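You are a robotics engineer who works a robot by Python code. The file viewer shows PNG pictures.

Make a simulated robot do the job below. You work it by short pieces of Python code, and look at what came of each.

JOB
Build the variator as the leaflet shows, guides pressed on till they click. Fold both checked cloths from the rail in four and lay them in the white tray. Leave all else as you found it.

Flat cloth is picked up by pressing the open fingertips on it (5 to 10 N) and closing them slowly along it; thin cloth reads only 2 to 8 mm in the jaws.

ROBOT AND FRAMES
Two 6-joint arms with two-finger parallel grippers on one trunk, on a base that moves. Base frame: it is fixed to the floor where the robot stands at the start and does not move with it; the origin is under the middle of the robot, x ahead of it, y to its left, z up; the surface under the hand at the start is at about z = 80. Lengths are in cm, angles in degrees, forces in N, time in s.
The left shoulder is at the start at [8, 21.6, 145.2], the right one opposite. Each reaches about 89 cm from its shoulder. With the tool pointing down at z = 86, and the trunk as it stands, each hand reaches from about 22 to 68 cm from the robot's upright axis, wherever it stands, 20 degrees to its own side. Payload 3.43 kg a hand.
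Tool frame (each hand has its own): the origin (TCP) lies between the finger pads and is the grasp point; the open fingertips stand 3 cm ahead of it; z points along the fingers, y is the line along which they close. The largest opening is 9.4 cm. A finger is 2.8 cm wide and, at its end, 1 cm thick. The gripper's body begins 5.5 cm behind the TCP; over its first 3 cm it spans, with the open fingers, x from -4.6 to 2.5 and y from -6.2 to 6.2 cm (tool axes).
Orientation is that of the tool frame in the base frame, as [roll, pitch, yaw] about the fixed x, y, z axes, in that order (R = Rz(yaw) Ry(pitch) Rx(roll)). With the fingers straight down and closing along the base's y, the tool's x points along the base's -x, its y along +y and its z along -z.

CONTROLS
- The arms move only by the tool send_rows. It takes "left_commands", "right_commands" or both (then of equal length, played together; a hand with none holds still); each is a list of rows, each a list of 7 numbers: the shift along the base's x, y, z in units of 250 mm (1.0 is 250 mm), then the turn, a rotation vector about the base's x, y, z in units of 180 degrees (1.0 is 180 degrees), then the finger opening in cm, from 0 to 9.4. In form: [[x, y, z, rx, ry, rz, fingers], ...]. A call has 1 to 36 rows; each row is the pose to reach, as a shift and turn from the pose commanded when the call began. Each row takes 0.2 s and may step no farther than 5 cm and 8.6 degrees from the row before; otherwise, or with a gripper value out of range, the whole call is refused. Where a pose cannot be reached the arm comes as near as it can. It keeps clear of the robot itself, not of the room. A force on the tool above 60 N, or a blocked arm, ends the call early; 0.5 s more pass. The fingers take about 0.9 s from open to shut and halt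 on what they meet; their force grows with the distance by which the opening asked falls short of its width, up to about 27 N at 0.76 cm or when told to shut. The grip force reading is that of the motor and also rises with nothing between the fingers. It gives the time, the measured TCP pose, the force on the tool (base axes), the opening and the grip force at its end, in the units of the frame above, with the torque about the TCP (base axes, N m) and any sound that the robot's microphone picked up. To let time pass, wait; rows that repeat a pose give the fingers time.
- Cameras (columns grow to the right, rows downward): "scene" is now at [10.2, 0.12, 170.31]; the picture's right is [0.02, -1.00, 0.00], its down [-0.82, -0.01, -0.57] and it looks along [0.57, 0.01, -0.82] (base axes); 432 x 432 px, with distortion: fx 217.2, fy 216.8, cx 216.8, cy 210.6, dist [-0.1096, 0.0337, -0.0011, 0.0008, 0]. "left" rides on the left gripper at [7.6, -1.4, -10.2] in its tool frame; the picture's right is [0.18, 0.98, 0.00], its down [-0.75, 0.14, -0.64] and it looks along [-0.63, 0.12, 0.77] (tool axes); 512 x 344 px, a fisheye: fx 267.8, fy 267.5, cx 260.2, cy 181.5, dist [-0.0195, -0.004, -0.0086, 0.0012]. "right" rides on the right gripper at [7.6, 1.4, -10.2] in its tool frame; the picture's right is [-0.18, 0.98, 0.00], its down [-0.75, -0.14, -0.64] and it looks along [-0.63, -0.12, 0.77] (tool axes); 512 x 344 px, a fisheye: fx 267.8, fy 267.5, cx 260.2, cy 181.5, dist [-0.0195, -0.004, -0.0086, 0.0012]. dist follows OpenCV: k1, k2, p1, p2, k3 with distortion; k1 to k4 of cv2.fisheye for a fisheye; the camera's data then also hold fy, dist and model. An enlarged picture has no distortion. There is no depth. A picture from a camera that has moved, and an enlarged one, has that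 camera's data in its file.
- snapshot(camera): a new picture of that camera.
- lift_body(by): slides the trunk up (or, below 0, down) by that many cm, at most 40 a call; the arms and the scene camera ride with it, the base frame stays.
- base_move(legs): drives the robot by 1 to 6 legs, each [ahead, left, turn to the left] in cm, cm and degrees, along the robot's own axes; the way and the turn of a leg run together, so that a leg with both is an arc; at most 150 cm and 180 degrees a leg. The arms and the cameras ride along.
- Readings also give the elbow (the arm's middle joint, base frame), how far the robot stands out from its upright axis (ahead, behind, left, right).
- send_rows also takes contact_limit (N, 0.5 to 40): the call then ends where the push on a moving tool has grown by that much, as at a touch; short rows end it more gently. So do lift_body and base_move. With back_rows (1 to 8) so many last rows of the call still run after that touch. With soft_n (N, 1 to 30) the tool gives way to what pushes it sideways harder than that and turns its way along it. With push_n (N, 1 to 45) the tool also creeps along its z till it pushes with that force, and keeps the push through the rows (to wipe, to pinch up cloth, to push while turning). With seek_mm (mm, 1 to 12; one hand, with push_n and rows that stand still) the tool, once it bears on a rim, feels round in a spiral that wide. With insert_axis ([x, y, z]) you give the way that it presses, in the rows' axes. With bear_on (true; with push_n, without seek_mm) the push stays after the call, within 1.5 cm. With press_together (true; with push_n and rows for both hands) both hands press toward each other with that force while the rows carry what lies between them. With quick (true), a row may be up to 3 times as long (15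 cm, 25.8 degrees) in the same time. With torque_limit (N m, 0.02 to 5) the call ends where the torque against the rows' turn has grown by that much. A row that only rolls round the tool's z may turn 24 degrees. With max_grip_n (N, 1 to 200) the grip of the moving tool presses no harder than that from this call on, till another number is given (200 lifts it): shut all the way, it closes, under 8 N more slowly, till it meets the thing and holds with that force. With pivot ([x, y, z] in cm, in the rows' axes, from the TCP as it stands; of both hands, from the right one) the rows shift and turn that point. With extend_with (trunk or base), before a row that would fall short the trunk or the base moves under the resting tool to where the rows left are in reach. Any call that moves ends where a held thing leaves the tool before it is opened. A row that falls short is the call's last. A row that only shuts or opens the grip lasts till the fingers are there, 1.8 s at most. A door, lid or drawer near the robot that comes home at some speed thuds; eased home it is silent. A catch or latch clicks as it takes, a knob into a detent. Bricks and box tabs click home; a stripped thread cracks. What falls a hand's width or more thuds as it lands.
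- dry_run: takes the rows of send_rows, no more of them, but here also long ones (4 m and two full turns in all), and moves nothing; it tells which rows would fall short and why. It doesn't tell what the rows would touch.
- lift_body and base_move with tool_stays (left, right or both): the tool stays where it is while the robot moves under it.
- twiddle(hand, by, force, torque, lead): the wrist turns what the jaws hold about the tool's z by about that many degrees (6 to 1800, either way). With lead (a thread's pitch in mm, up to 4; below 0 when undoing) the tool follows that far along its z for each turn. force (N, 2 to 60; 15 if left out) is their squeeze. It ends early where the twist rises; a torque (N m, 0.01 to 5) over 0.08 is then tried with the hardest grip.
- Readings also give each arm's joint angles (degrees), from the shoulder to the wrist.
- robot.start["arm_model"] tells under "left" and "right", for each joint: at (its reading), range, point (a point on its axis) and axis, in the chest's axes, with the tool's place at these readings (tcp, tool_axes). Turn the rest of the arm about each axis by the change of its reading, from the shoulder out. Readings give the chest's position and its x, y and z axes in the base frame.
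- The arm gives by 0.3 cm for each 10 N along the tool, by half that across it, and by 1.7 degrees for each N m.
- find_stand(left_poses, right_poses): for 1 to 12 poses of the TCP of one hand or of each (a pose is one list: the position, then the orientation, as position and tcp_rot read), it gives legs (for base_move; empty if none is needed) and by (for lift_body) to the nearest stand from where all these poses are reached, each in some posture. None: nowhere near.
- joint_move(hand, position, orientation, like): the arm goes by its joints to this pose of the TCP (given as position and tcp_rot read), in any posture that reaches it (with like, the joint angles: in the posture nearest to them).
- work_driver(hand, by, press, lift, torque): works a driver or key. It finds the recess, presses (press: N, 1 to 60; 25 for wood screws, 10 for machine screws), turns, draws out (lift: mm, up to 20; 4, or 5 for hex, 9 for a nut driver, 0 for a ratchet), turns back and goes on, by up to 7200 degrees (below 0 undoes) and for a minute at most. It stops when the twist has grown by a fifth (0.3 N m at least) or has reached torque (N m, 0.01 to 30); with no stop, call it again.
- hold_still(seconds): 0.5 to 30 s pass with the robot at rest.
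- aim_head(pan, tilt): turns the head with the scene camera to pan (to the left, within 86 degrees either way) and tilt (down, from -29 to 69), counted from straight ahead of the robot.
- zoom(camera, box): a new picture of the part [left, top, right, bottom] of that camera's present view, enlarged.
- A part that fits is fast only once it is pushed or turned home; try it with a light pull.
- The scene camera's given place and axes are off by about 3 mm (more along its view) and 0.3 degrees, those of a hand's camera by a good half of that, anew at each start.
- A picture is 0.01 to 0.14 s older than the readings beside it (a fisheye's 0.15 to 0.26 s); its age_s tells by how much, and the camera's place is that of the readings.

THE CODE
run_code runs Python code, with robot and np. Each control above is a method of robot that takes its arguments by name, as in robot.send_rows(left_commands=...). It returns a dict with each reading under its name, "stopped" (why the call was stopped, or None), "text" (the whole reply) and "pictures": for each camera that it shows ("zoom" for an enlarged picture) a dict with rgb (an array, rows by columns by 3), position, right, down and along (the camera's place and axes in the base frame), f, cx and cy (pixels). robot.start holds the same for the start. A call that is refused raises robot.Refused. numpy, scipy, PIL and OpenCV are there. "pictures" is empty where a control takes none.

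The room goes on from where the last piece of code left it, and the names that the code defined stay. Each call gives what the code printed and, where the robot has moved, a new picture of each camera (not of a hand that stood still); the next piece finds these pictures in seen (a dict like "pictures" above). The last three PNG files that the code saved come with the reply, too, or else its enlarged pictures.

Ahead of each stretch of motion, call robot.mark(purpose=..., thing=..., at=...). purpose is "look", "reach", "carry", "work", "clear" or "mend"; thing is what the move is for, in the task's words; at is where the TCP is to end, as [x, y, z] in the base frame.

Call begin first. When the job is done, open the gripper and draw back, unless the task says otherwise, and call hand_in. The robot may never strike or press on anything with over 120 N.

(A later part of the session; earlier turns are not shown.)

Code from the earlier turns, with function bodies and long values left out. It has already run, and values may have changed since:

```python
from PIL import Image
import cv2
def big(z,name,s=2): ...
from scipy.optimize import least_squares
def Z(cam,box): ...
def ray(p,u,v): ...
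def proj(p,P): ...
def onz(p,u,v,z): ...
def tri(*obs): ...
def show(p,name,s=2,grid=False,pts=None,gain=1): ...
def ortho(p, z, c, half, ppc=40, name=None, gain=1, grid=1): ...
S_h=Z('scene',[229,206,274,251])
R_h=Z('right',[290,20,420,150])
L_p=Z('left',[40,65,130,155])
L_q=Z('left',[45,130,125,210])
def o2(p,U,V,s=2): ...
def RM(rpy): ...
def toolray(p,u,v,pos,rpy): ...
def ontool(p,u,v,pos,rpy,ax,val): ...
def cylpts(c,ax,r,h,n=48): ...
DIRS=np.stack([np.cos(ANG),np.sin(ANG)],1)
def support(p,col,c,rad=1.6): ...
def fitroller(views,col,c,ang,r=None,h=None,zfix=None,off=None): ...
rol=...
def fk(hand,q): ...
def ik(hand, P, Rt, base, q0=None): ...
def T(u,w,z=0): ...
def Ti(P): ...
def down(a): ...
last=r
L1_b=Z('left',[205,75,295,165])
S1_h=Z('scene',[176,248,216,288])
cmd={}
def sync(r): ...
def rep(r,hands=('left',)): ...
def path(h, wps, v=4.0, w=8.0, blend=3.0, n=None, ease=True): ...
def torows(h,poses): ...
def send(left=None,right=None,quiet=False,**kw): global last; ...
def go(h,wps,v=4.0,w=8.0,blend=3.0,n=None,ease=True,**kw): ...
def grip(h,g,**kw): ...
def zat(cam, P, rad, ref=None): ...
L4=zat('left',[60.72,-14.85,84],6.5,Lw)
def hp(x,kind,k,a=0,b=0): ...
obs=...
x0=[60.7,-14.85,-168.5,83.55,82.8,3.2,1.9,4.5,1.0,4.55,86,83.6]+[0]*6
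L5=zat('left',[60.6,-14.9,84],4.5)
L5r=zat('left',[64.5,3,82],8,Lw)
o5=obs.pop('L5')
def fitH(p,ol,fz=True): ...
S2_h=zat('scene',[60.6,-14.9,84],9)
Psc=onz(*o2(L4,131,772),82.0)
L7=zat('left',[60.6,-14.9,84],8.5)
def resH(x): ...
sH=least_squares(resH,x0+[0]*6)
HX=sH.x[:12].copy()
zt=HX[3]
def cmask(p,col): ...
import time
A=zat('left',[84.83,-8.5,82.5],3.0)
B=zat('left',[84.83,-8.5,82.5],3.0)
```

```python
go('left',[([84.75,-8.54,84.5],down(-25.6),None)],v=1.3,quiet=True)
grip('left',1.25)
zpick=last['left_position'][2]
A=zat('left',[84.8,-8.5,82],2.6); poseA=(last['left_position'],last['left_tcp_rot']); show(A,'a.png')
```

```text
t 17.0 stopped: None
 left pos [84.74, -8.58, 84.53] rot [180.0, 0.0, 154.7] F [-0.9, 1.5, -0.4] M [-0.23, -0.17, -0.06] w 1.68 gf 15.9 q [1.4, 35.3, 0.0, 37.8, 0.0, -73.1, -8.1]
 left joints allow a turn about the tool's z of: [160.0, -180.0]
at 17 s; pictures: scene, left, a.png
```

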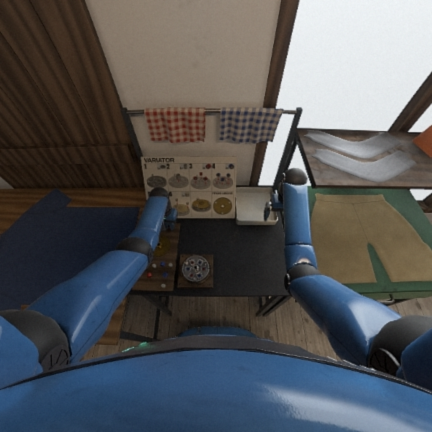

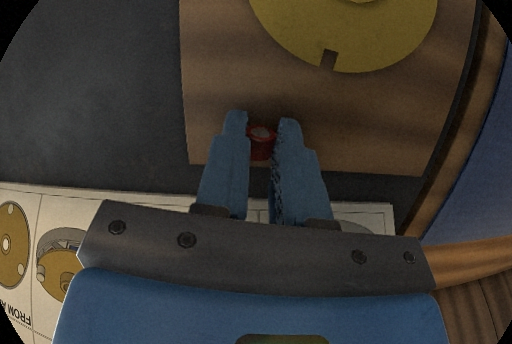

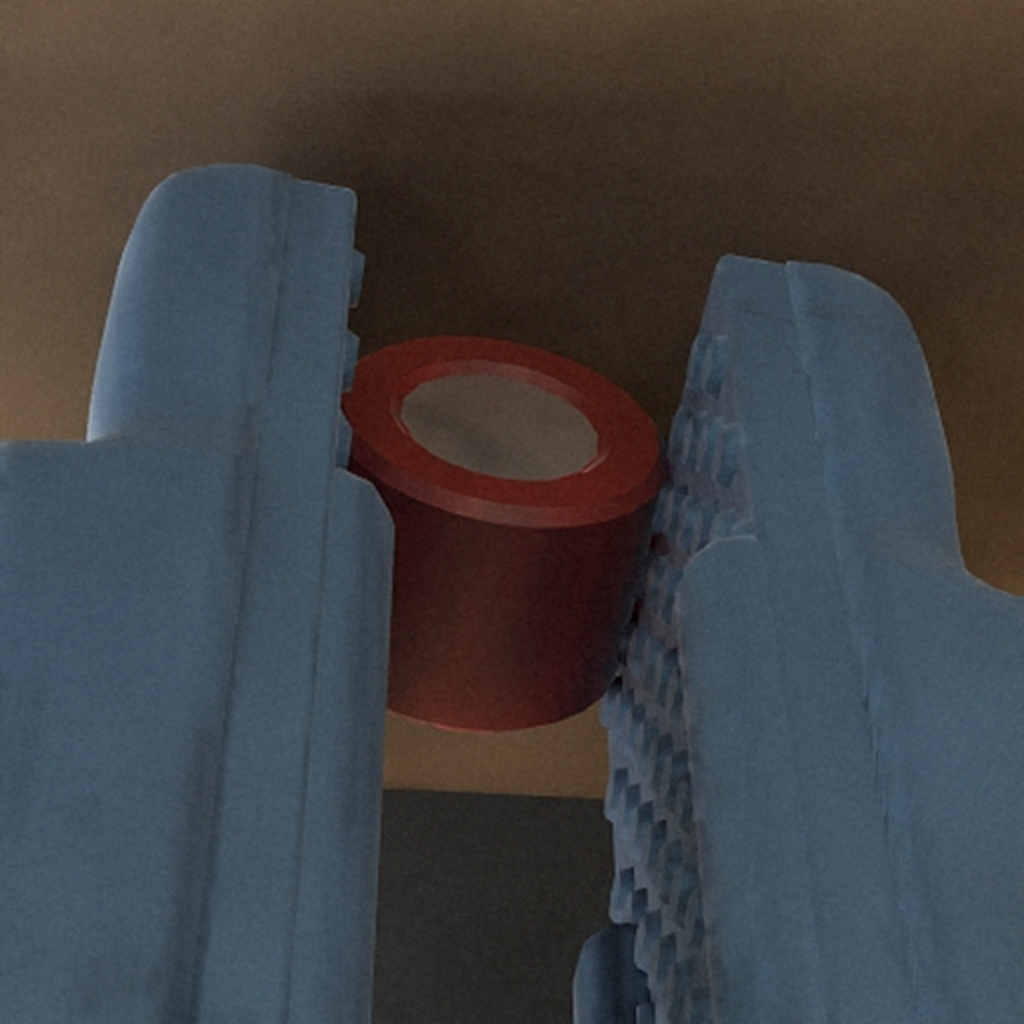

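```python
def inhand(p,pose,col,zt):
    pos,R=np.array(pose[0]),RM(pose[1])
    s=support(p,col,pos+R@[0,0,zt]); sel=(np.abs(DIRS[:,1])>0.9)
    def res(x):
        P=cylpts(pos+R@[x[0],x[1],zt],R[:,0],0.868,1.332)
        return ((proj(p,P)@DIRS.T).max(0)-s)[sel]*15/p['f']
    f=least_squares(res,[0,0]);return f.x,np.std(f.fun)
ih,e=inhand(A,poseA,'r',zpick-81.87);print(ih,e)
def pocket(k):
    P=hp(HX,'dot',k);a=(HX[2]+60*k+90+100)%180-100
    return P,a
def tcp_for(P,a,ih,z):
    q=np.array([P[0],P[1],z])-down(a)@[ih[0],0,0];return q
P,a=pocket(3);print(P,a)
tg=tcp_for(P,a,ih,88.6)
robot.mark(purpose='carry',thing='red roller',at=[float(tg[0]),float(tg[1]),86.9])
send(left=path('left',[(cmd['left']['p']+[-.5,0,7],None,None),(tg+[0.3,0,3.2],down(a),None),(tg+[0,0,.5],None,None)],v=3.5,blend=2.5)+[(tg+[0,0,.1],down(a),1.25),(tg,down(a),1.25)])
def hpts(HX): return [hp(HX,'c',k,a,b) for k in range(6) for a in (0,1) for b in (-1,1)]+[hp(HX,'dot',k) for k in range(6)]+[hp(HX,'pin',k) for k in range(3)]
A=zat('left',(P+hp(HX,'hub',0))/2+[0,0,.7],4.5); poseA=(last['left_position'],last['left_tcp_rot']); show(A,'a.png',pts=hpts(HX),gain=1.3)
print(inhand(A,poseA,'r',zpick-81.87))
```

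```text
[-0.13 -0.05] 0.004904536620194541
[ 63.82 -14.32  83.12] -78.21103608197822
t 19.9 stopped: None
 left pos [63.79, -14.22, 88.64] rot [179.9, 0.5, 101.8] F [-1.3, 1.0, 1.6] M [0.07, -0.31, 0.0] w 1.68 gf 15.9 q [-16.7, 1.6, 0.0, 95.1, 0.3, -96.4, -42.9]
 left joints allow a turn about the tool's z of: [130.0, -210.0]
(array([-0.16, -0.09]), np.float64(0.008279959091915838))
at 20 s; pictures: scene, left, a.png
```

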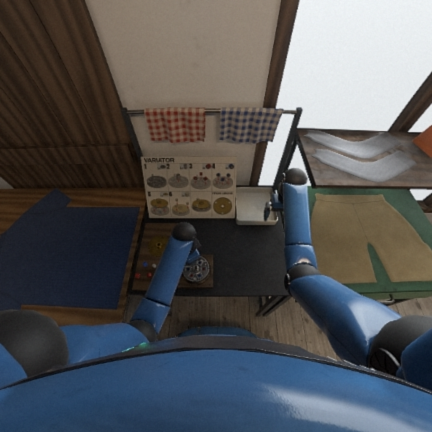

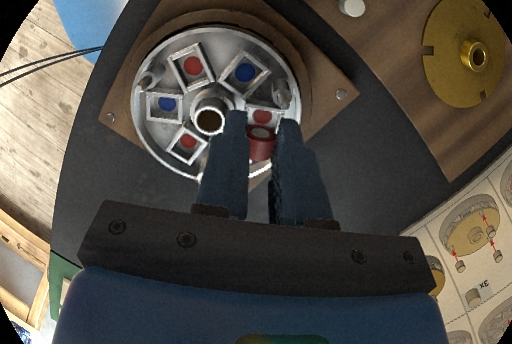

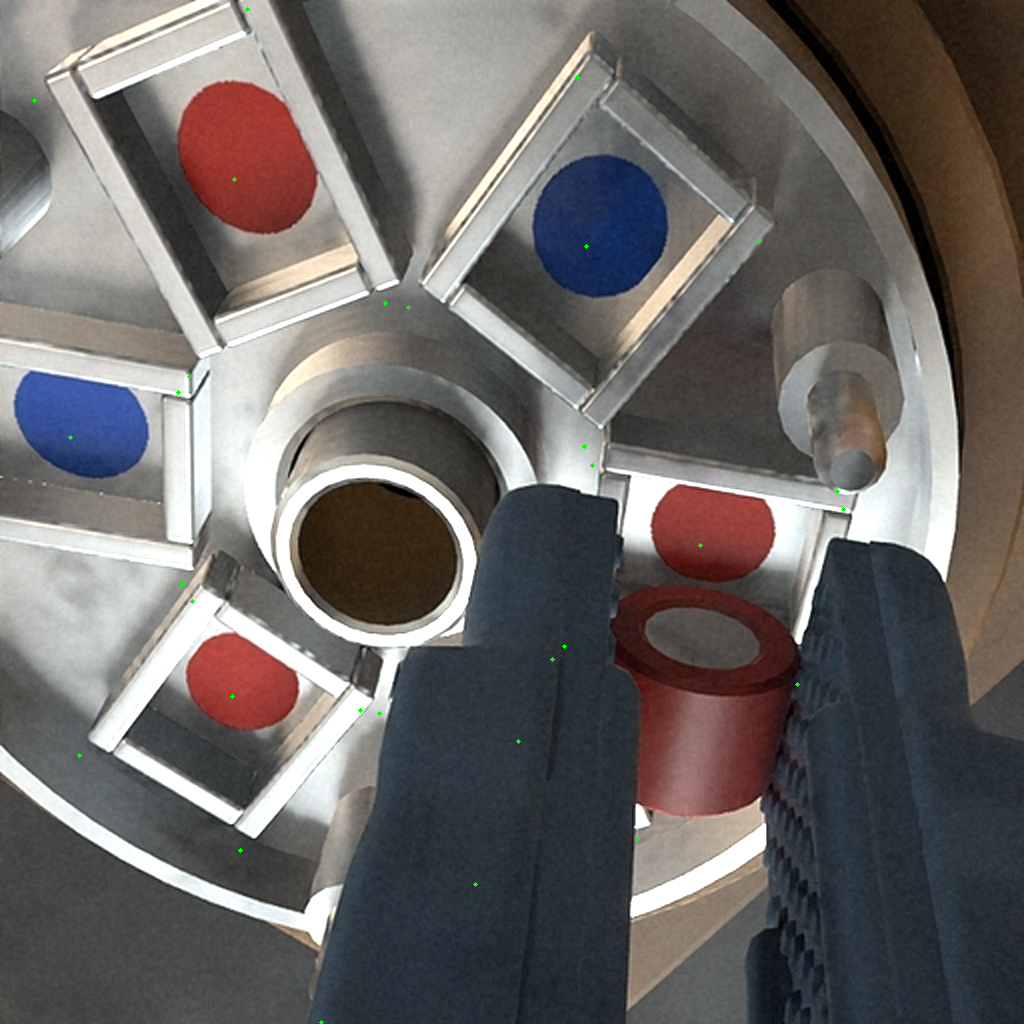

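```python
oA=[('dot',5,0,0,248,157),('dot',4,0,0,600,225),('dot',1,0,0,243,681),('pin',2,0,0,851,469),('c',4,0,1,423,284),('c',4,0,-1,601,427),('c',4,1,-1,773,220),('c',5,0,-1,398,284),('c',5,0,1,200,358),('c',5,1,1,48,78),('c',0,0,-1,195,370),('c',0,0,1,192,568),('c',1,1,-1,89,738),('c',1,1,1,254,838),('c',1,0,1,372,696),('c',3,0,1,603,446)]
print(fitH(A,oA),fitH(A,oA,False))
A1=A;oA1=oA
for dz in (0,-.15,-.3,-.45):
    H2=HX.copy();H2[[3,4,10,11]]+=dz
    def ff(p,ol):
        def res(y):
            x=H2.copy();x[:3]=y[:3];x[5:10]*=y[3];out=[]
            for kind,k,a_,b,U_,V_ in ol:
                Q=hp(x,kind,k,a_,b);out+=list((proj(p,Q)-np.array(o2(p,U_,V_)[1:]))*np.linalg.norm(Q-p['position'])/p['f'])
            return out
        s=least_squares(res,[*HX[:3],1]);return np.round(s.x,3).tolist()
    print(dz,ff(A,oA),ff(*o5),ff(*obs['R']),ff(*obs['S']))
```

```text
(array([  60.76,  -14.78, -168.13,   -0.07]), np.float64(0.017790264611574947)) (array([  60.76,  -14.75, -168.12,    0.  ]), np.float64(0.021003315410081554))
0 [60.76, -14.742, -168.125, 0.995] [60.693, -14.976, -168.307, 1.0] [60.612, -14.941, -168.246, 1.001] [60.652, -14.749, -167.878, 1.002]
-0.15 [60.76, -14.82, -168.141, 1.005] [60.781, -14.989, -168.3, 1.011] [60.674, -14.894, -168.247, 1.007] [60.74, -14.774, -167.878, 1.004]
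-0.3 [60.76, -14.898, -168.156, 1.015] [60.87, -15.002, -168.293, 1.022] [60.736, -14.847, -168.248, 1.013] [60.828, -14.8, -167.878, 1.006]
-0.45 [60.76, -14.976, -168.17, 1.025] [60.958, -15.015, -168.286, 1.034] [60.798, -14.801, -168.248, 1.019] [60.915, -14.826, -167.878, 1.007]
at 20 s; pictures: none, as the robot has not moved
```

```python
HX[[3,4,10,11]]-=0.18; HX[5:10]*=1.007
f,_=fitH(A,oA,False);HX[:3]=f[:3];print(HX)
def lower(k,col,A,poseA,zpick,zend=86.85):
    ih,e=inhand(A,poseA,col,zpick-81.87)
    now=np.array(poseA[0])+RM(poseA[1])@[ih[0],-0.05,zpick-81.87]
    P,a=pocket(k);d=(P-now)*[1,1,0];print('in hand',ih,e,'corr',d)
    c=cmd['left']['p']+d
    return go('left',[([c[0],c[1],87.8],down(a),None),([c[0],c[1],zend],None,None)],v=0.6,blend=.3,contact_limit=6)
lower(3,'r',A,poseA,zpick)
A=zat('left',P+[0,0,.7],3.2); show(A,'a.png',pts=hpts(HX),gain=1.3)
```

```text
[  60.76  -14.84 -168.14   83.69   82.94    3.22    1.96    4.46    1.01    4.54   86.1    83.62]
in hand [-0.16 -0.09] 0.008279959091915838 corr [ 0.12  0.24 -0.  ]
t 21.1 stopped: None
 left pos [63.95, -13.96, 86.89] rot [179.9, 0.5, 101.8] F [-1.8, 0.6, 1.3] M [0.01, -0.34, 0.02] w 1.68 gf 15.5 q [-16.2, 1.7, 0.0, 91.9, 0.3, -93.2, -43.4]
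 left joints allow a turn about the tool's z of: [130.0, -210.0]
at 21 s; pictures: scene, left, a.png
```

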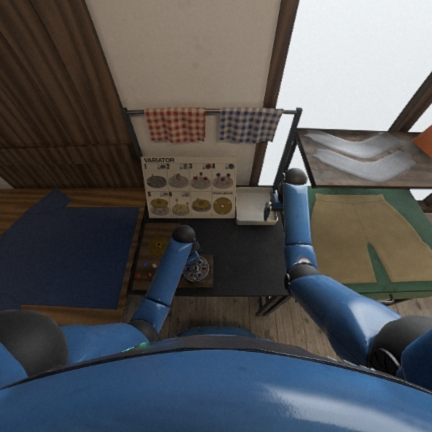

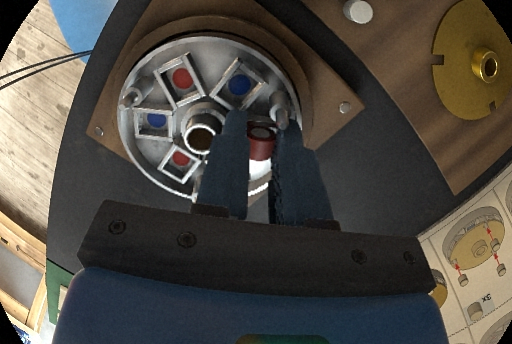

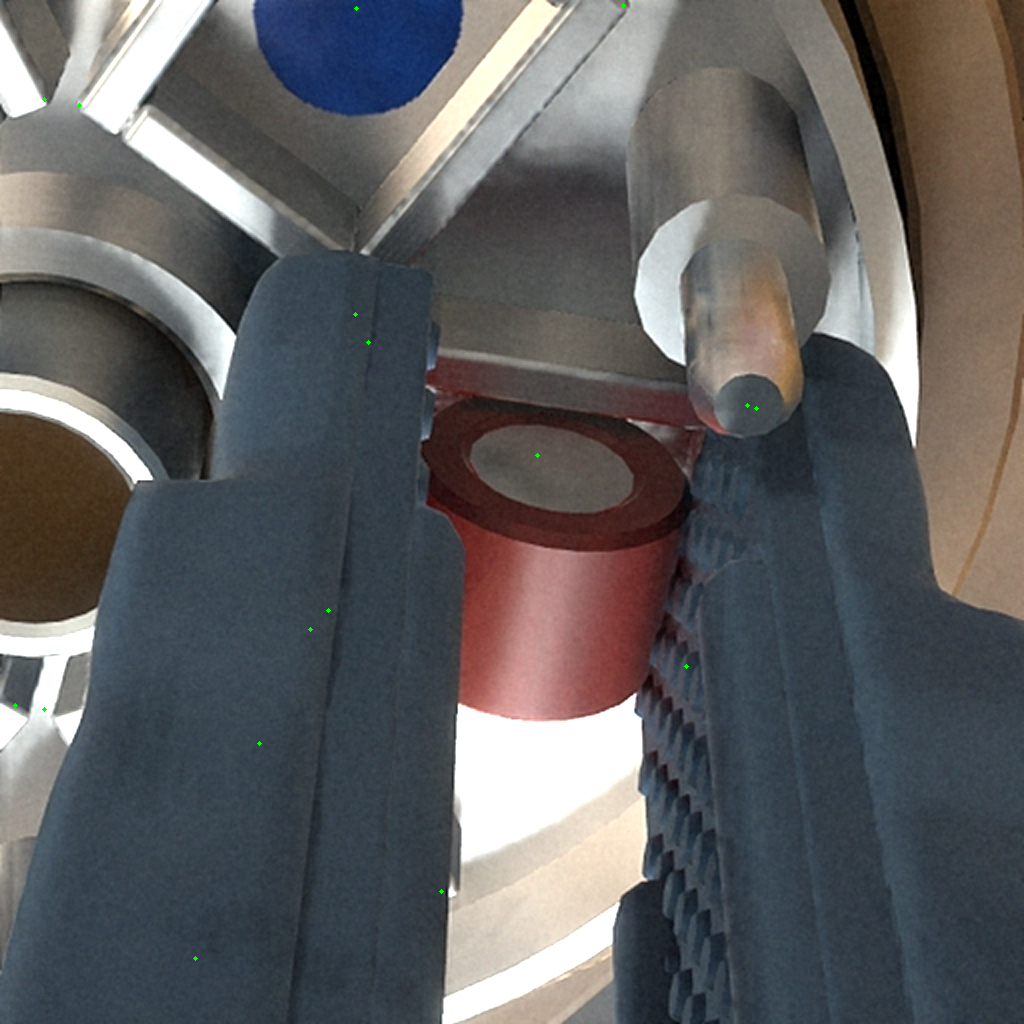

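```python
def reach_next(c,a,op=2.7,thing='red roller',prev='red roller',rel=2.05):
    p0=cmd['left']['p'].copy();R0=cmd['left']['R']
    robot.mark(purpose='clear',thing=prev,at=[float(p0[0]),float(p0[1]),91])
    grip('left',rel,quiet=True)
    c=np.array([c[0],c[1],0.])
    robot.mark(purpose='reach',thing=thing,at=[float(c[0]),float(c[1]),84.5])
    pp=[(p0+[0,0,.8],R0,rel)]
    sv=dict(cmd['left']);cmd['left']['p']=p0+[0,0,.8]
    pp+=path('left',[([p0[0],p0[1],91.5],None,rel),(c+[0,0,90.5],down(a),op),(c+[0,0,87.1],None,None)],v=3.5,blend=2.0)
    cmd['left']=sv
    return send(left=pp+[(c+[0,0,87],down(a),op)])
reach_next([64.22,4.29],-1.2)
B=zat('left',[64.22,4.29,82.5],3.0);print(fitroller([B],'r',[64.22,4.29,81.9],-1,zfix=81.87))
show(B,'a.png');Sx=zat('scene',[60.7,-14.9,84],7.5);show(Sx,'b.png',gain=1.4)
```

```text
t 25.1 stopped: None
 left pos [64.22, 4.32, 86.95] rot [-179.9, 0.1, 178.7] F [-0.3, 0.8, 1.4] M [0.06, -0.07, -0.12] w 2.68 gf 0.0 q [13.3, -8.1, 0.0, 102.3, 0.1, -94.1, 4.0]
 left joints allow a turn about the tool's z of: [170.0, -160.0]
(array([64.16,  4.31, 80.39]), np.float64(-3.718857598770604), np.float64(0.8811654165011902), np.float64(1.3007296889878277), np.float64(0.008407523154810333))
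at 25 s; pictures: scene, left, a.png, b.png
```

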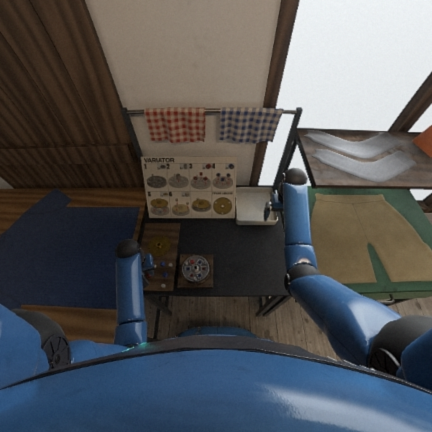

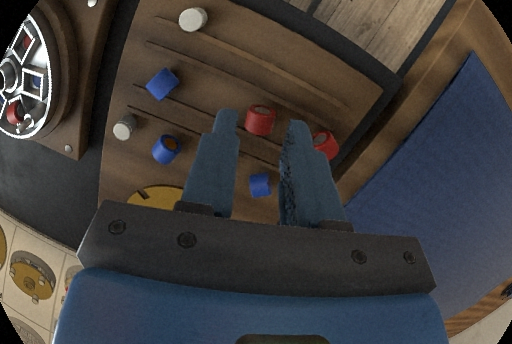

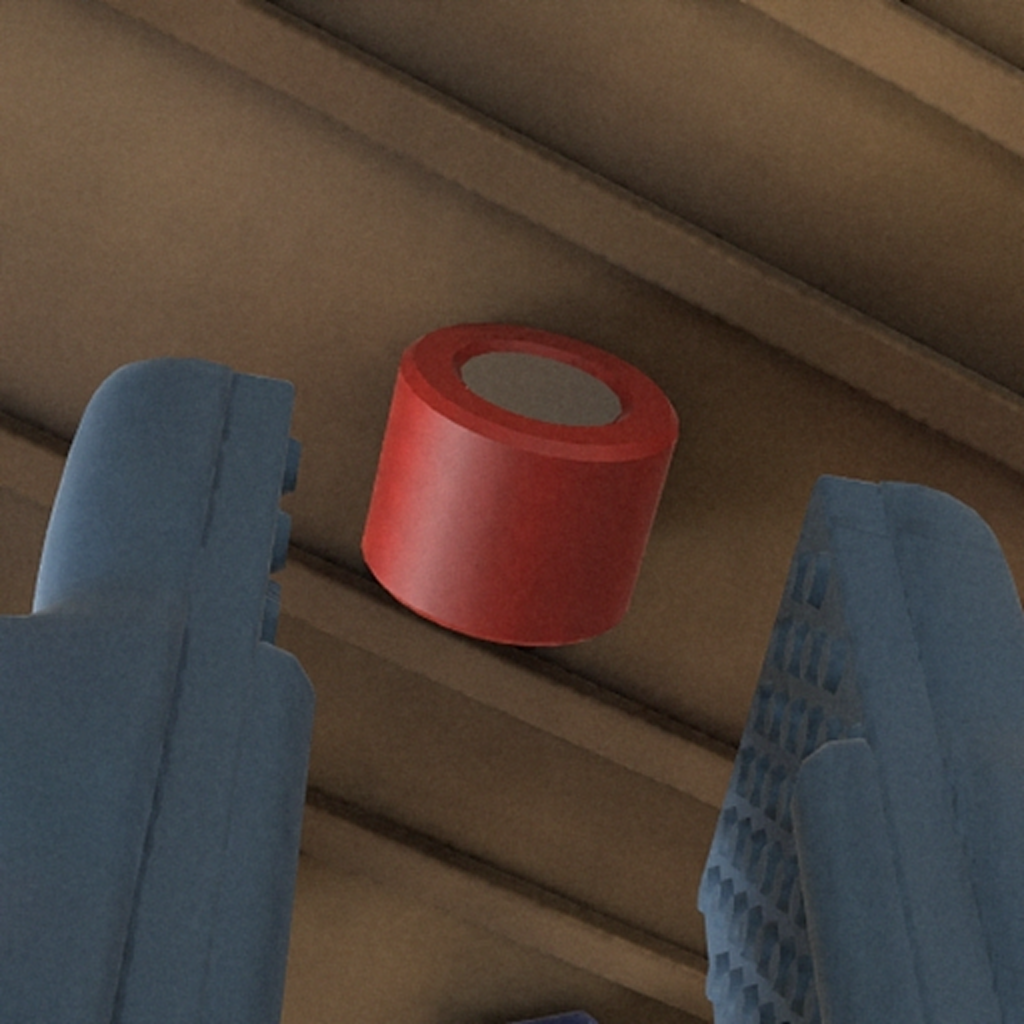

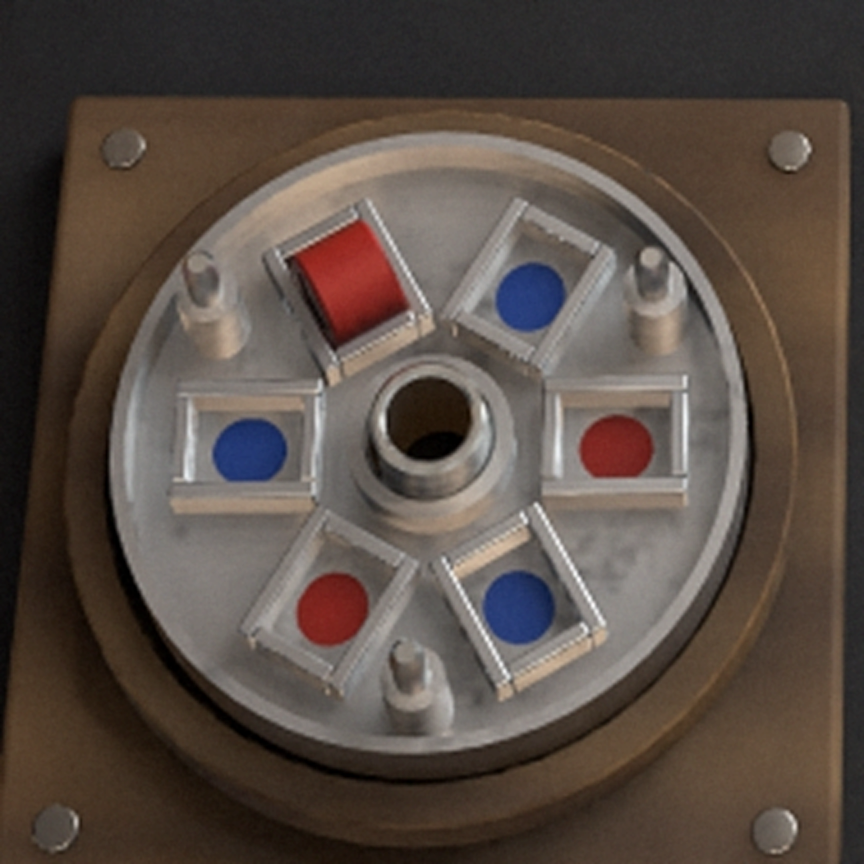

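```python
def dotfit(p,ks,HX):
    pts=[]
    for k in ks:
        col='r' if k%2 else 'b';m=cmask(p,col);c=hp(HX,'dot',k)
        cs,_=cv2.findContours(m,cv2.RETR_EXTERNAL,cv2.CHAIN_APPROX_NONE)
        uv=(proj(p,c)+.5)*2-.5
        cs=[q for q in cs if cv2.contourArea(q)>1500 and cv2.pointPolygonTest(q,(float(uv[0]),float(uv[1])),False)>=0]
        if not cs: continue
        q=cs[0][::4,0,:];q=q[(q.min(1)>1)&(q.max(1)<m.shape[0]-2)]
        Q=np.array([onz(*o2(p,u,v),HX[4]) for u,v in q]);pts.append((k,Q))
    def res(y):
        x=HX.copy();x[:3]=y[:3]
        return np.r_[np.concatenate([np.linalg.norm(Q-hp(x,'dot',k),axis=1)-y[3] for k,Q in pts]),(y[2]-HX[2])*0.02,(y[3]-.6)*1]
    s=least_squares(res,[*HX[:3],.6],loss='soft_l1',f_scale=.02);s=least_squares(res,s.x,loss='cauchy',f_scale=.012)
    return s.x,[k for k,_ in pts],np.median(np.abs(s.fun))
print('test',dotfit(A1,[0,1,4,5],HX))
def pick_carry(B,col,c,a,k,thing):
    global zpick,A,poseA,P
    f=fitroller([B],col,[c[0],c[1],81.9],a,zfix=81.87);a=f[1]
    err=cmd['left']['p']-np.array(last['left_position'])
    q=f[0]+err+down(a)@[0.05,0.05,0]
    go('left',[([q[0],q[1],84.5],down(a),None)],v=1.3,quiet=True)
    r=grip('left',1.25);zpick=last['left_position'][2]
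    assert 1.55<r['left_grip_width']<1.85
    A=zat('left',[q[0],q[1],82],2.6);ih,e=inhand(A,(last['left_position'],last['left_tcp_rot']),col,zpick-81.87);print('in hand',ih,e)
    P,a=pocket(k);tg=tcp_for(P,a,ih,88.6)
    robot.mark(purpose='carry',thing=thing,at=[float(tg[0]),float(tg[1]),86.9])
    send(left=path('left',[(cmd['left']['p']+[0,0,7],None,None),(tg+[0,0,3.2],down(a),None),(tg+[0,0,.5],None,None)],v=3.5,blend=2.0)+[(tg+[0,0,.1],down(a),1.25),(tg,down(a),1.25)])
    A=zat('left',(P+hp(HX,'hub',0))/2+[0,0,.7],4.8); poseA=(last['left_position'],last['left_tcp_rot'])
pick_carry(B,'r',[64.16,4.31],-3,1,'red roller')
f=dotfit(A,[0,2,4,5],HX);print(f);H2=HX.copy();H2[:3]=f[0][:3];show(A,'a.png',pts=hpts(H2),gain=1.2)
```

```text
test (array([  60.75,  -14.85, -168.42,    0.62]), [0, 1, 4, 5], np.float64(0.014385468500415333))
t 26.8 stopped: None
 left pos [64.09, 4.37, 84.48] rot [180.0, -0.1, 176.3] F [-0.6, 1.9, 1.2] M [-0.15, -0.07, -0.07] w 1.68 gf 16.1 q [13.4, -7.9, 0.0, 97.7, 0.0, -89.9, 1.5]
 left joints allow a turn about the tool's z of: [170.0, -170.0]
in hand [-0.05 -0.06] 0.0030683948060799327
t 29.6 stopped: None
 left pos [59.71, -17.88, 88.61] rot [179.9, 0.2, 161.8] F [-2.4, 0.4, 0.0] M [0.09, -0.25, -0.11] w 1.68 gf 15.7 q [-25.4, 0.5, 0.0, 96.4, -0.2, -96.7, 25.8]
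 left joints allow a turn about the tool's z of: [190.0, -140.0]
(array([-233.44, 1743.38, -144.54, 1781.82]), [0, 2, 4, 5], np.float64(0.6268117596532647))
at 30 s; pictures: scene, left, a.png
```

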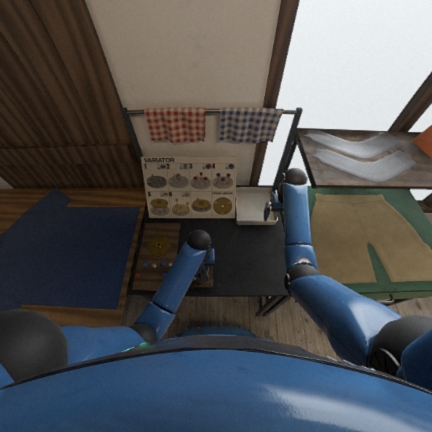

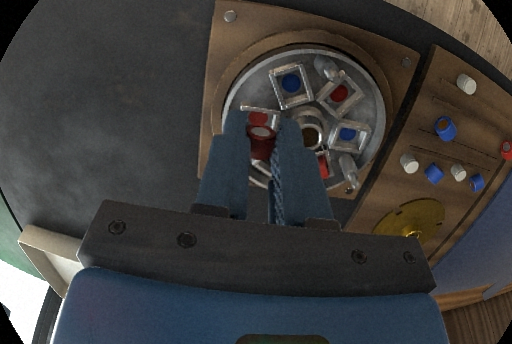

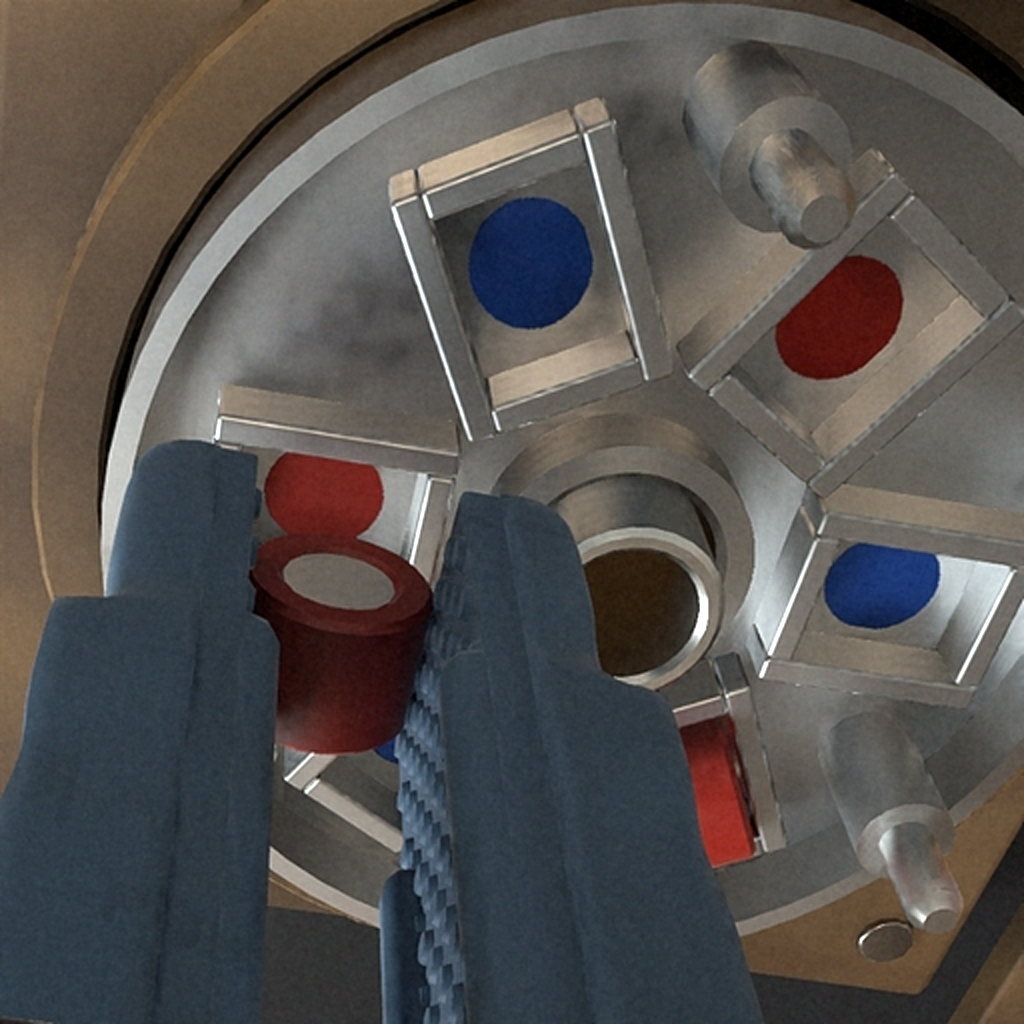

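```python
f=dotfit(A,[0,4,5],HX);print(f);H2=HX.copy();H2[:3]=f[0][:3];show(A,'a.png',pts=hpts(H2),gain=1.2)
print(fitH(A,[('c',0,1,1,391,205),('c',0,1,-1,611,119),('c',0,0,-1,669,372),('c',0,0,1,470,441),('c',1,1,-1,216,419),('c',1,0,-1,458,457),('c',5,0,1,689,376),('c',5,0,-1,821,496),('c',4,0,1,823,513),('c',4,0,-1,761,677),('pin',0,0,0,824,218),('pin',2,0,0,938,920)]))
```

```text
(array([  60.73,  -14.96, -167.4 ,    0.62]), [0, 4, 5], np.float64(0.017249615473173274))
(array([  60.77,  -14.95, -167.25,   -0.1 ]), np.float64(0.018858336807765785))
at 30 s; pictures: a.png
```

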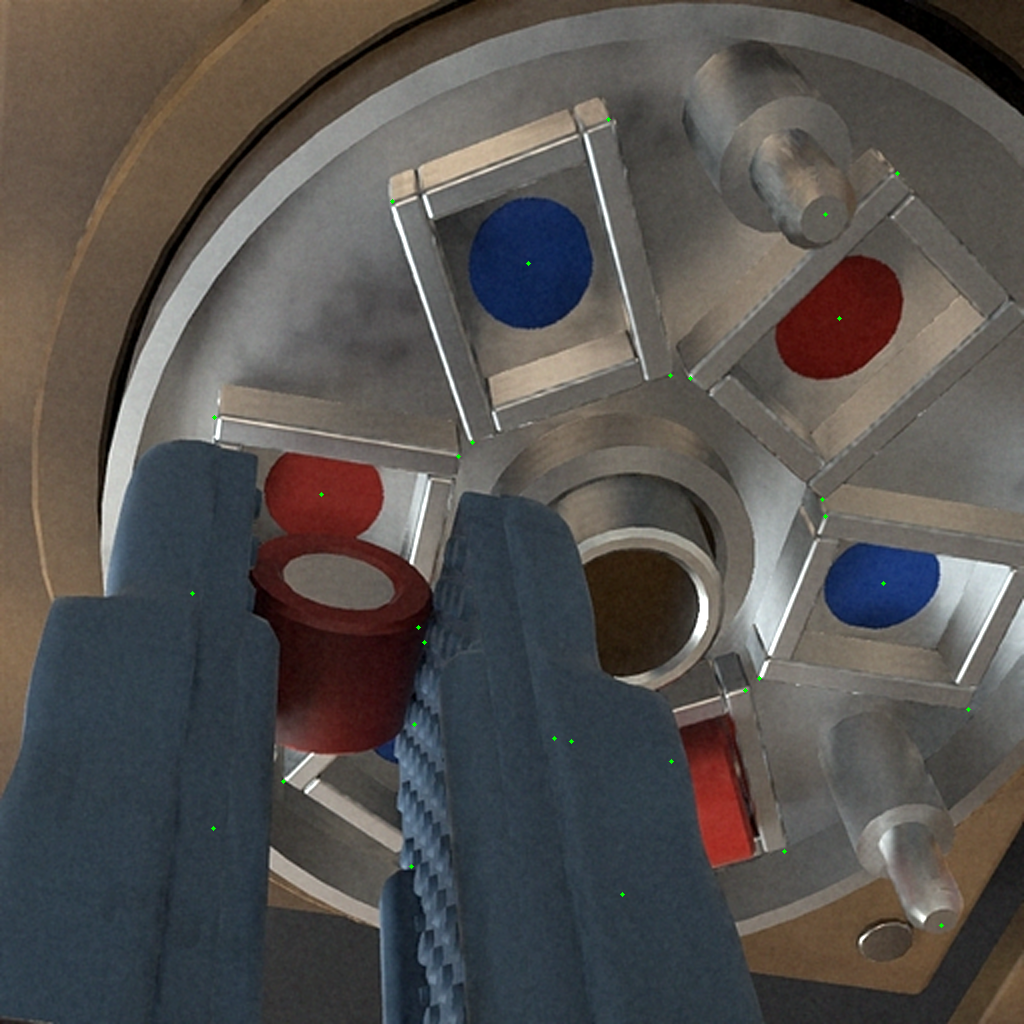

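```python
HX[:3]=[60.73,-14.95,-167.3]
def lower(k,ihx,zend=86.85):
    global A
    now=np.array(poseA[0])+RM(poseA[1])@[ihx,-0.05,zpick-81.87]
    P,a=pocket(k);d=(P-now)*[1,1,0];print('corr',d)
    c=cmd['left']['p']+d
    r=go('left',[([c[0],c[1],87.8],down(a),None),([c[0],c[1],zend],None,None)],v=0.6,blend=.3,contact_limit=6)
    A=zat('left',P+[0,0,.7],3.2); show(A,'c.png',pts=hpts(HX),gain=1.3)
    return r
r=lower(1,-0.06)
if not r['stopped']:
    reach_next([65.42,8.97],43)
    B=zat('left',[65.42,8.97,82.5],3.0);print(fitroller([B],'r',[65.42,8.97,81.9],43,zfix=81.87))
    show(B,'a.png');Sx=zat('scene',[60.7,-14.9,84],7.5);show(Sx,'b.png',gain=1.4)
```

```text
corr [ 0.01 -0.08 -0.  ]
t 30.8 stopped: None
 left pos [59.72, -17.97, 86.89] rot [179.9, 0.1, 162.6] F [-1.3, 1.0, 1.0] M [0.07, -0.26, -0.17] w 1.68 gf 15.6 q [-25.5, 0.7, 0.0, 93.0, -0.1, -93.7, 26.8]
 left joints allow a turn about the tool's z of: [200.0, -140.0]
t 34.5 stopped: None
 left pos [65.41, 9.0, 87.01] rot [-179.9, 0.1, -137.0] F [0.0, 0.4, 0.7] M [0.17, 0.09, -0.12] w 2.58 gf 0.1 q [22.0, -6.3, 0.0, 100.7, 0.0, -94.3, 39.6]
 left joints allow a turn about the tool's z of: [210.0, -130.0]
(array([65.52,  8.91, 81.98]), np.float64(44.28998647174613), np.float64(0.8832352022560411), np.float64(1.3309259645729876), np.float64(0.009505655745523601))
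at 35 s; pictures: scene, left, c.png, a.png, b.png
```

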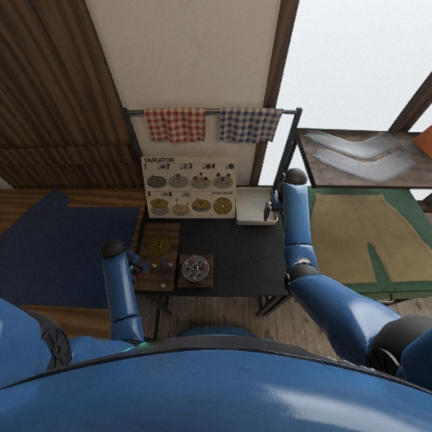

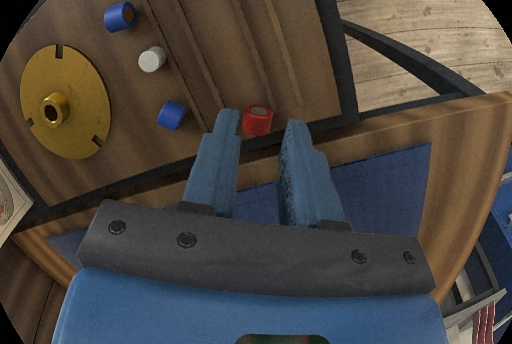

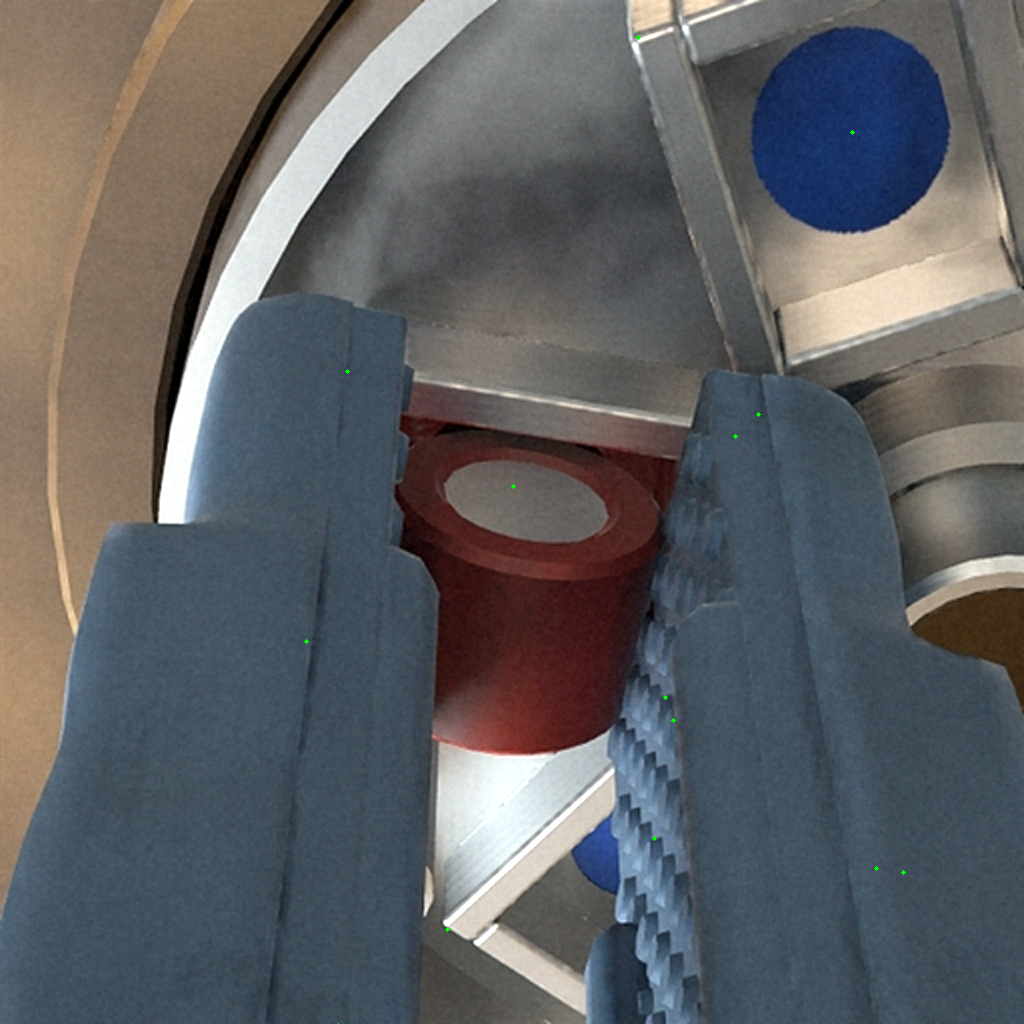

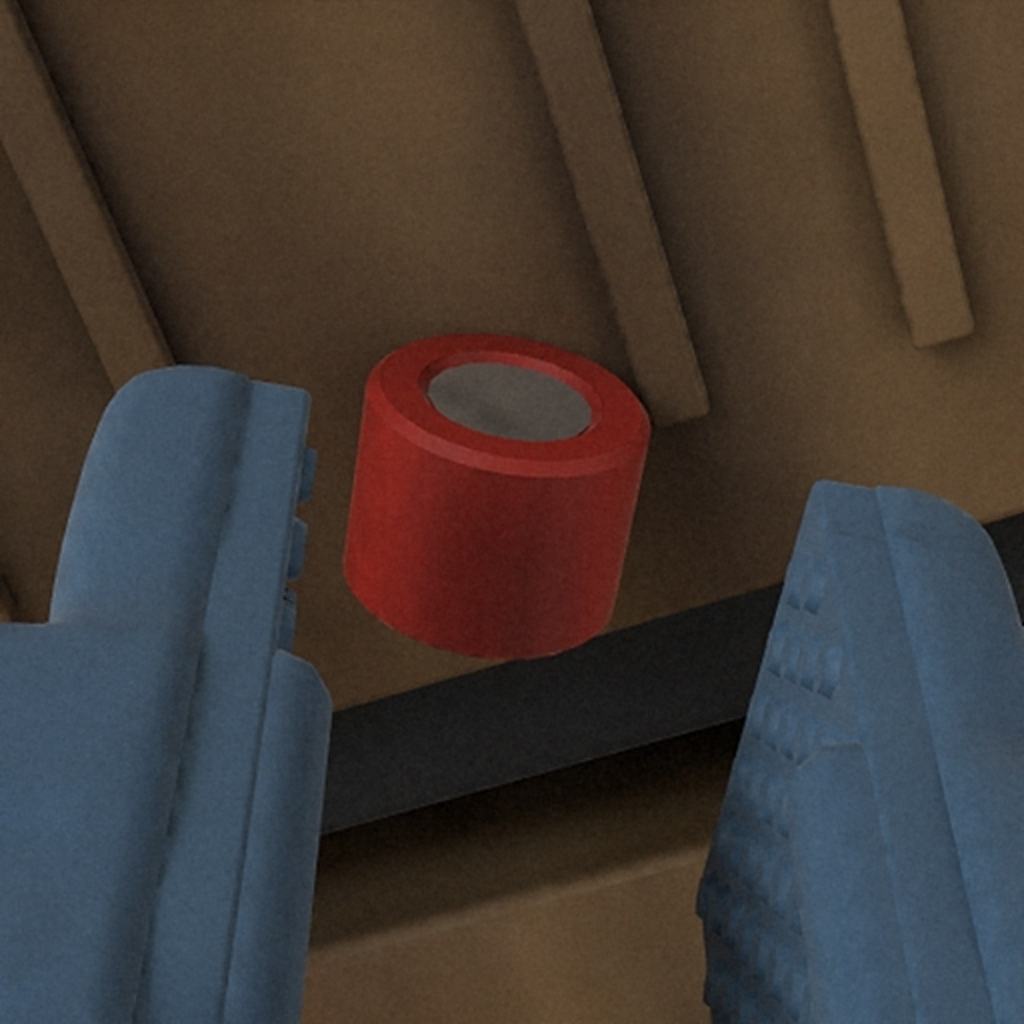

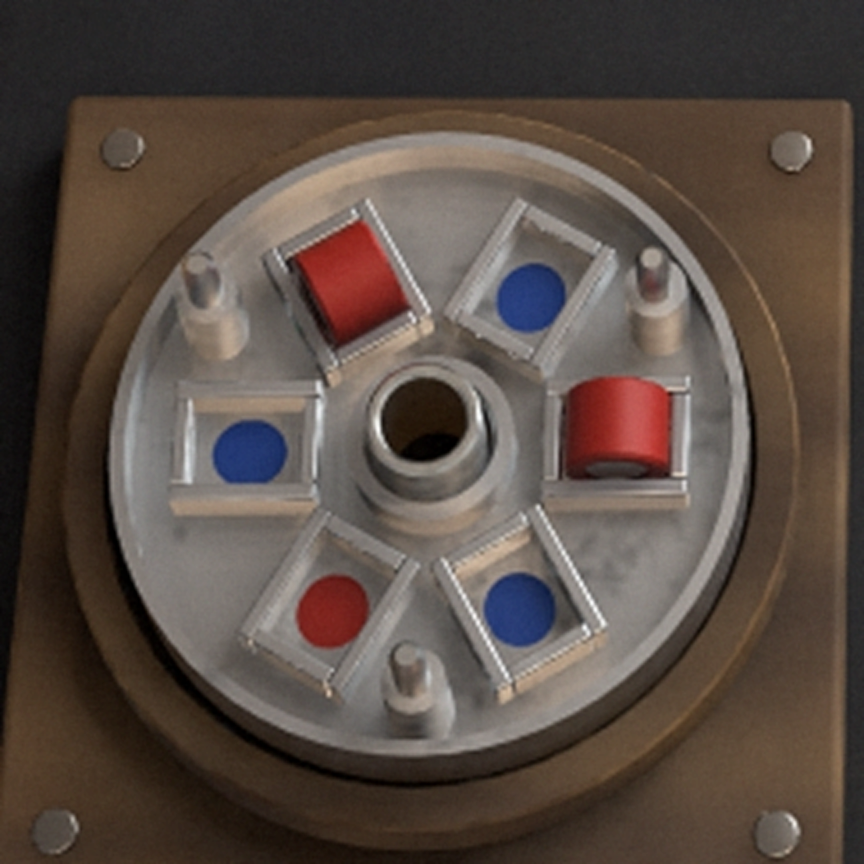

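```python
pick_carry(B,'r',[65.5,8.91],44,5,'red roller')
show(A,'a.png',pts=hpts(HX),gain=1.2)
try: print(dotfit(A,[0,2],HX))
except Exception as e: print(e)
```

```text
t 36.6 stopped: None
 left pos [65.46, 8.88, 84.52] rot [-180.0, 0.0, -135.8] F [0.6, -1.0, -0.7] M [0.31, 0.01, 0.0] w 1.68 gf 15.8 q [21.7, -5.9, 0.0, 95.8, 0.0, -89.9, 41.1]
 left joints allow a turn about the tool's z of: [210.0, -130.0]
in hand [-0.11 -0.01] 0.008762609541821589
t 39.7 stopped: None
 left pos [58.46, -12.69, 88.58] rot [179.8, 0.0, -137.3] F [-0.1, 0.6, 1.0] M [0.13, -0.09, -0.16] w 1.68 gf 15.4 q [-20.2, -6.2, 0.0, 103.4, -0.1, -97.4, 81.5]
 left joints allow a turn about the tool's z of: [250.0, -90.0]
(array([  60.84,  -15.12, -167.49,    0.63]), [0, 2], np.float64(0.011518082946801123))
at 40 s; pictures: scene, left, a.png
```

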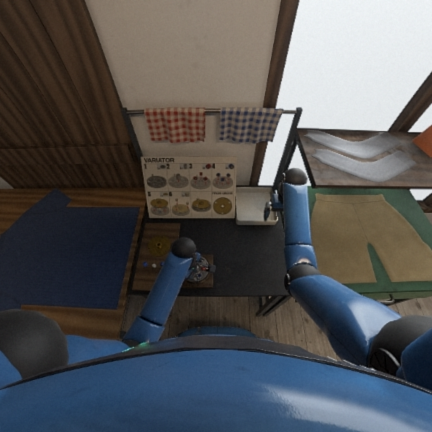

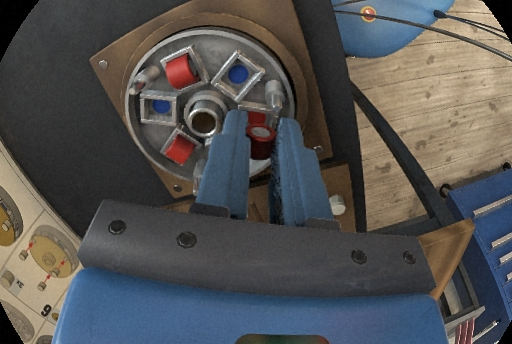

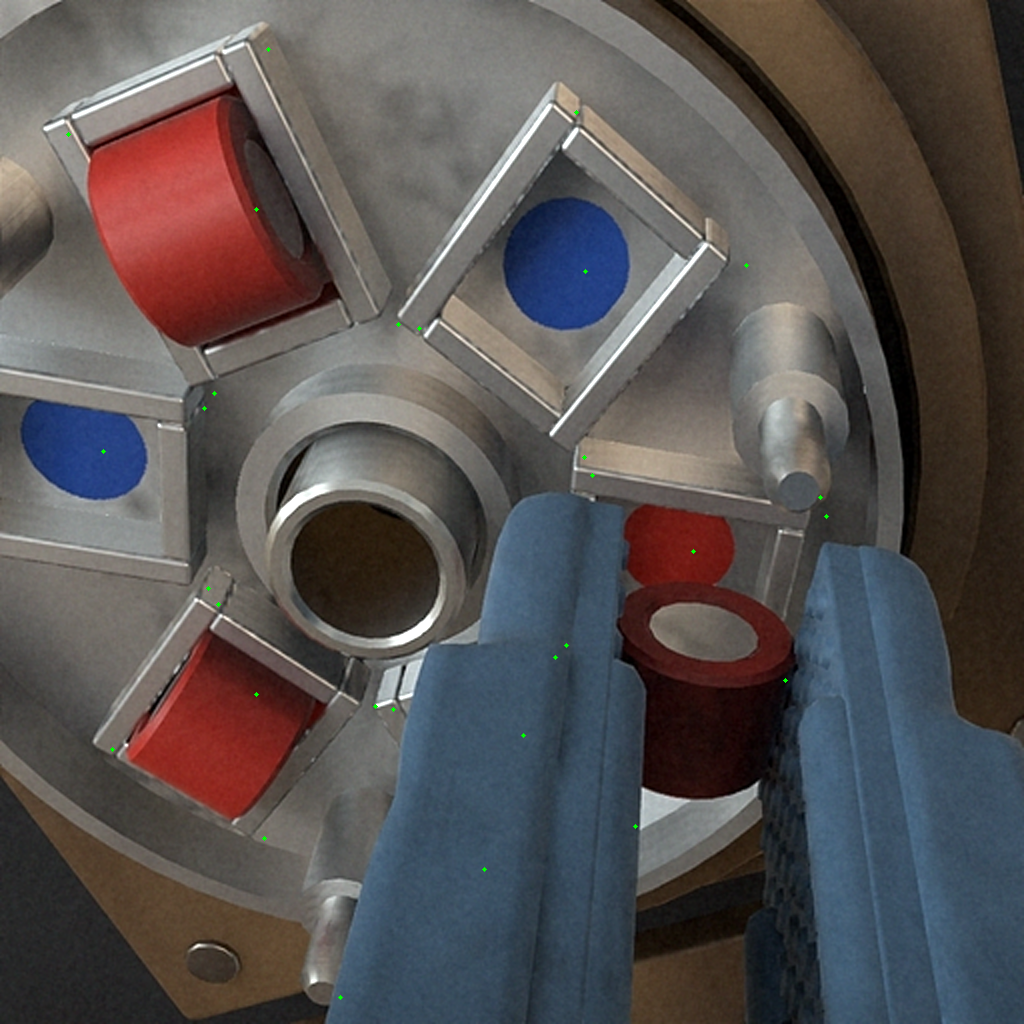

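```python
HX[:3]=[60.84,-15.12,-167.4];HV={42:HX[:3].copy(),-18:np.array([60.73,-14.95,-167.3]),-78:np.array([60.76,-14.84,-167.4])}
r=lower(5,-0.11)
if not r['stopped']:
    reach_next([62.5,-2.3],46,thing='blue roller')
    B=zat('left',[62.5,-2.3,82.5],3.0);print(fitroller([B],'b',[62.5,-2.3,81.9],46,zfix=81.87))
    show(B,'a.png');Sx=zat('scene',[60.7,-14.9,84],7.5);show(Sx,'b.png',gain=1.4)
```

```text
corr [ 0.09 -0.11 -0.  ]
t 41.0 stopped: None
 left pos [58.58, -12.83, 86.87] rot [179.7, 0.0, -137.3] F [-1.1, 0.6, 1.2] M [0.1, -0.07, -0.17] w 1.68 gf 16.2 q [-20.3, -5.8, 0.0, 100.0, -0.1, -94.4, 81.5]
 left joints allow a turn about the tool's z of: [250.0, -90.0]
t 43.7 stopped: None
 left pos [62.5, -2.32, 87.03] rot [-179.9, 0.0, -134.0] F [1.2, 1.5, 0.0] M [-0.09, 0.15, -0.09] w 2.78 gf 0.0 q [0.4, -8.5, 0.0, 102.9, 0.0, -94.3, 64.2]
 left joints allow a turn about the tool's z of: [230.0, -100.0]
(array([62.59, -2.32, 81.53]), np.float64(46.575027771707866), np.float64(0.8838792713860207), np.float64(1.3112840219023882), np.float64(0.007531725471094829))
at 44 s; pictures: scene, left, c.png, a.png, b.png
```

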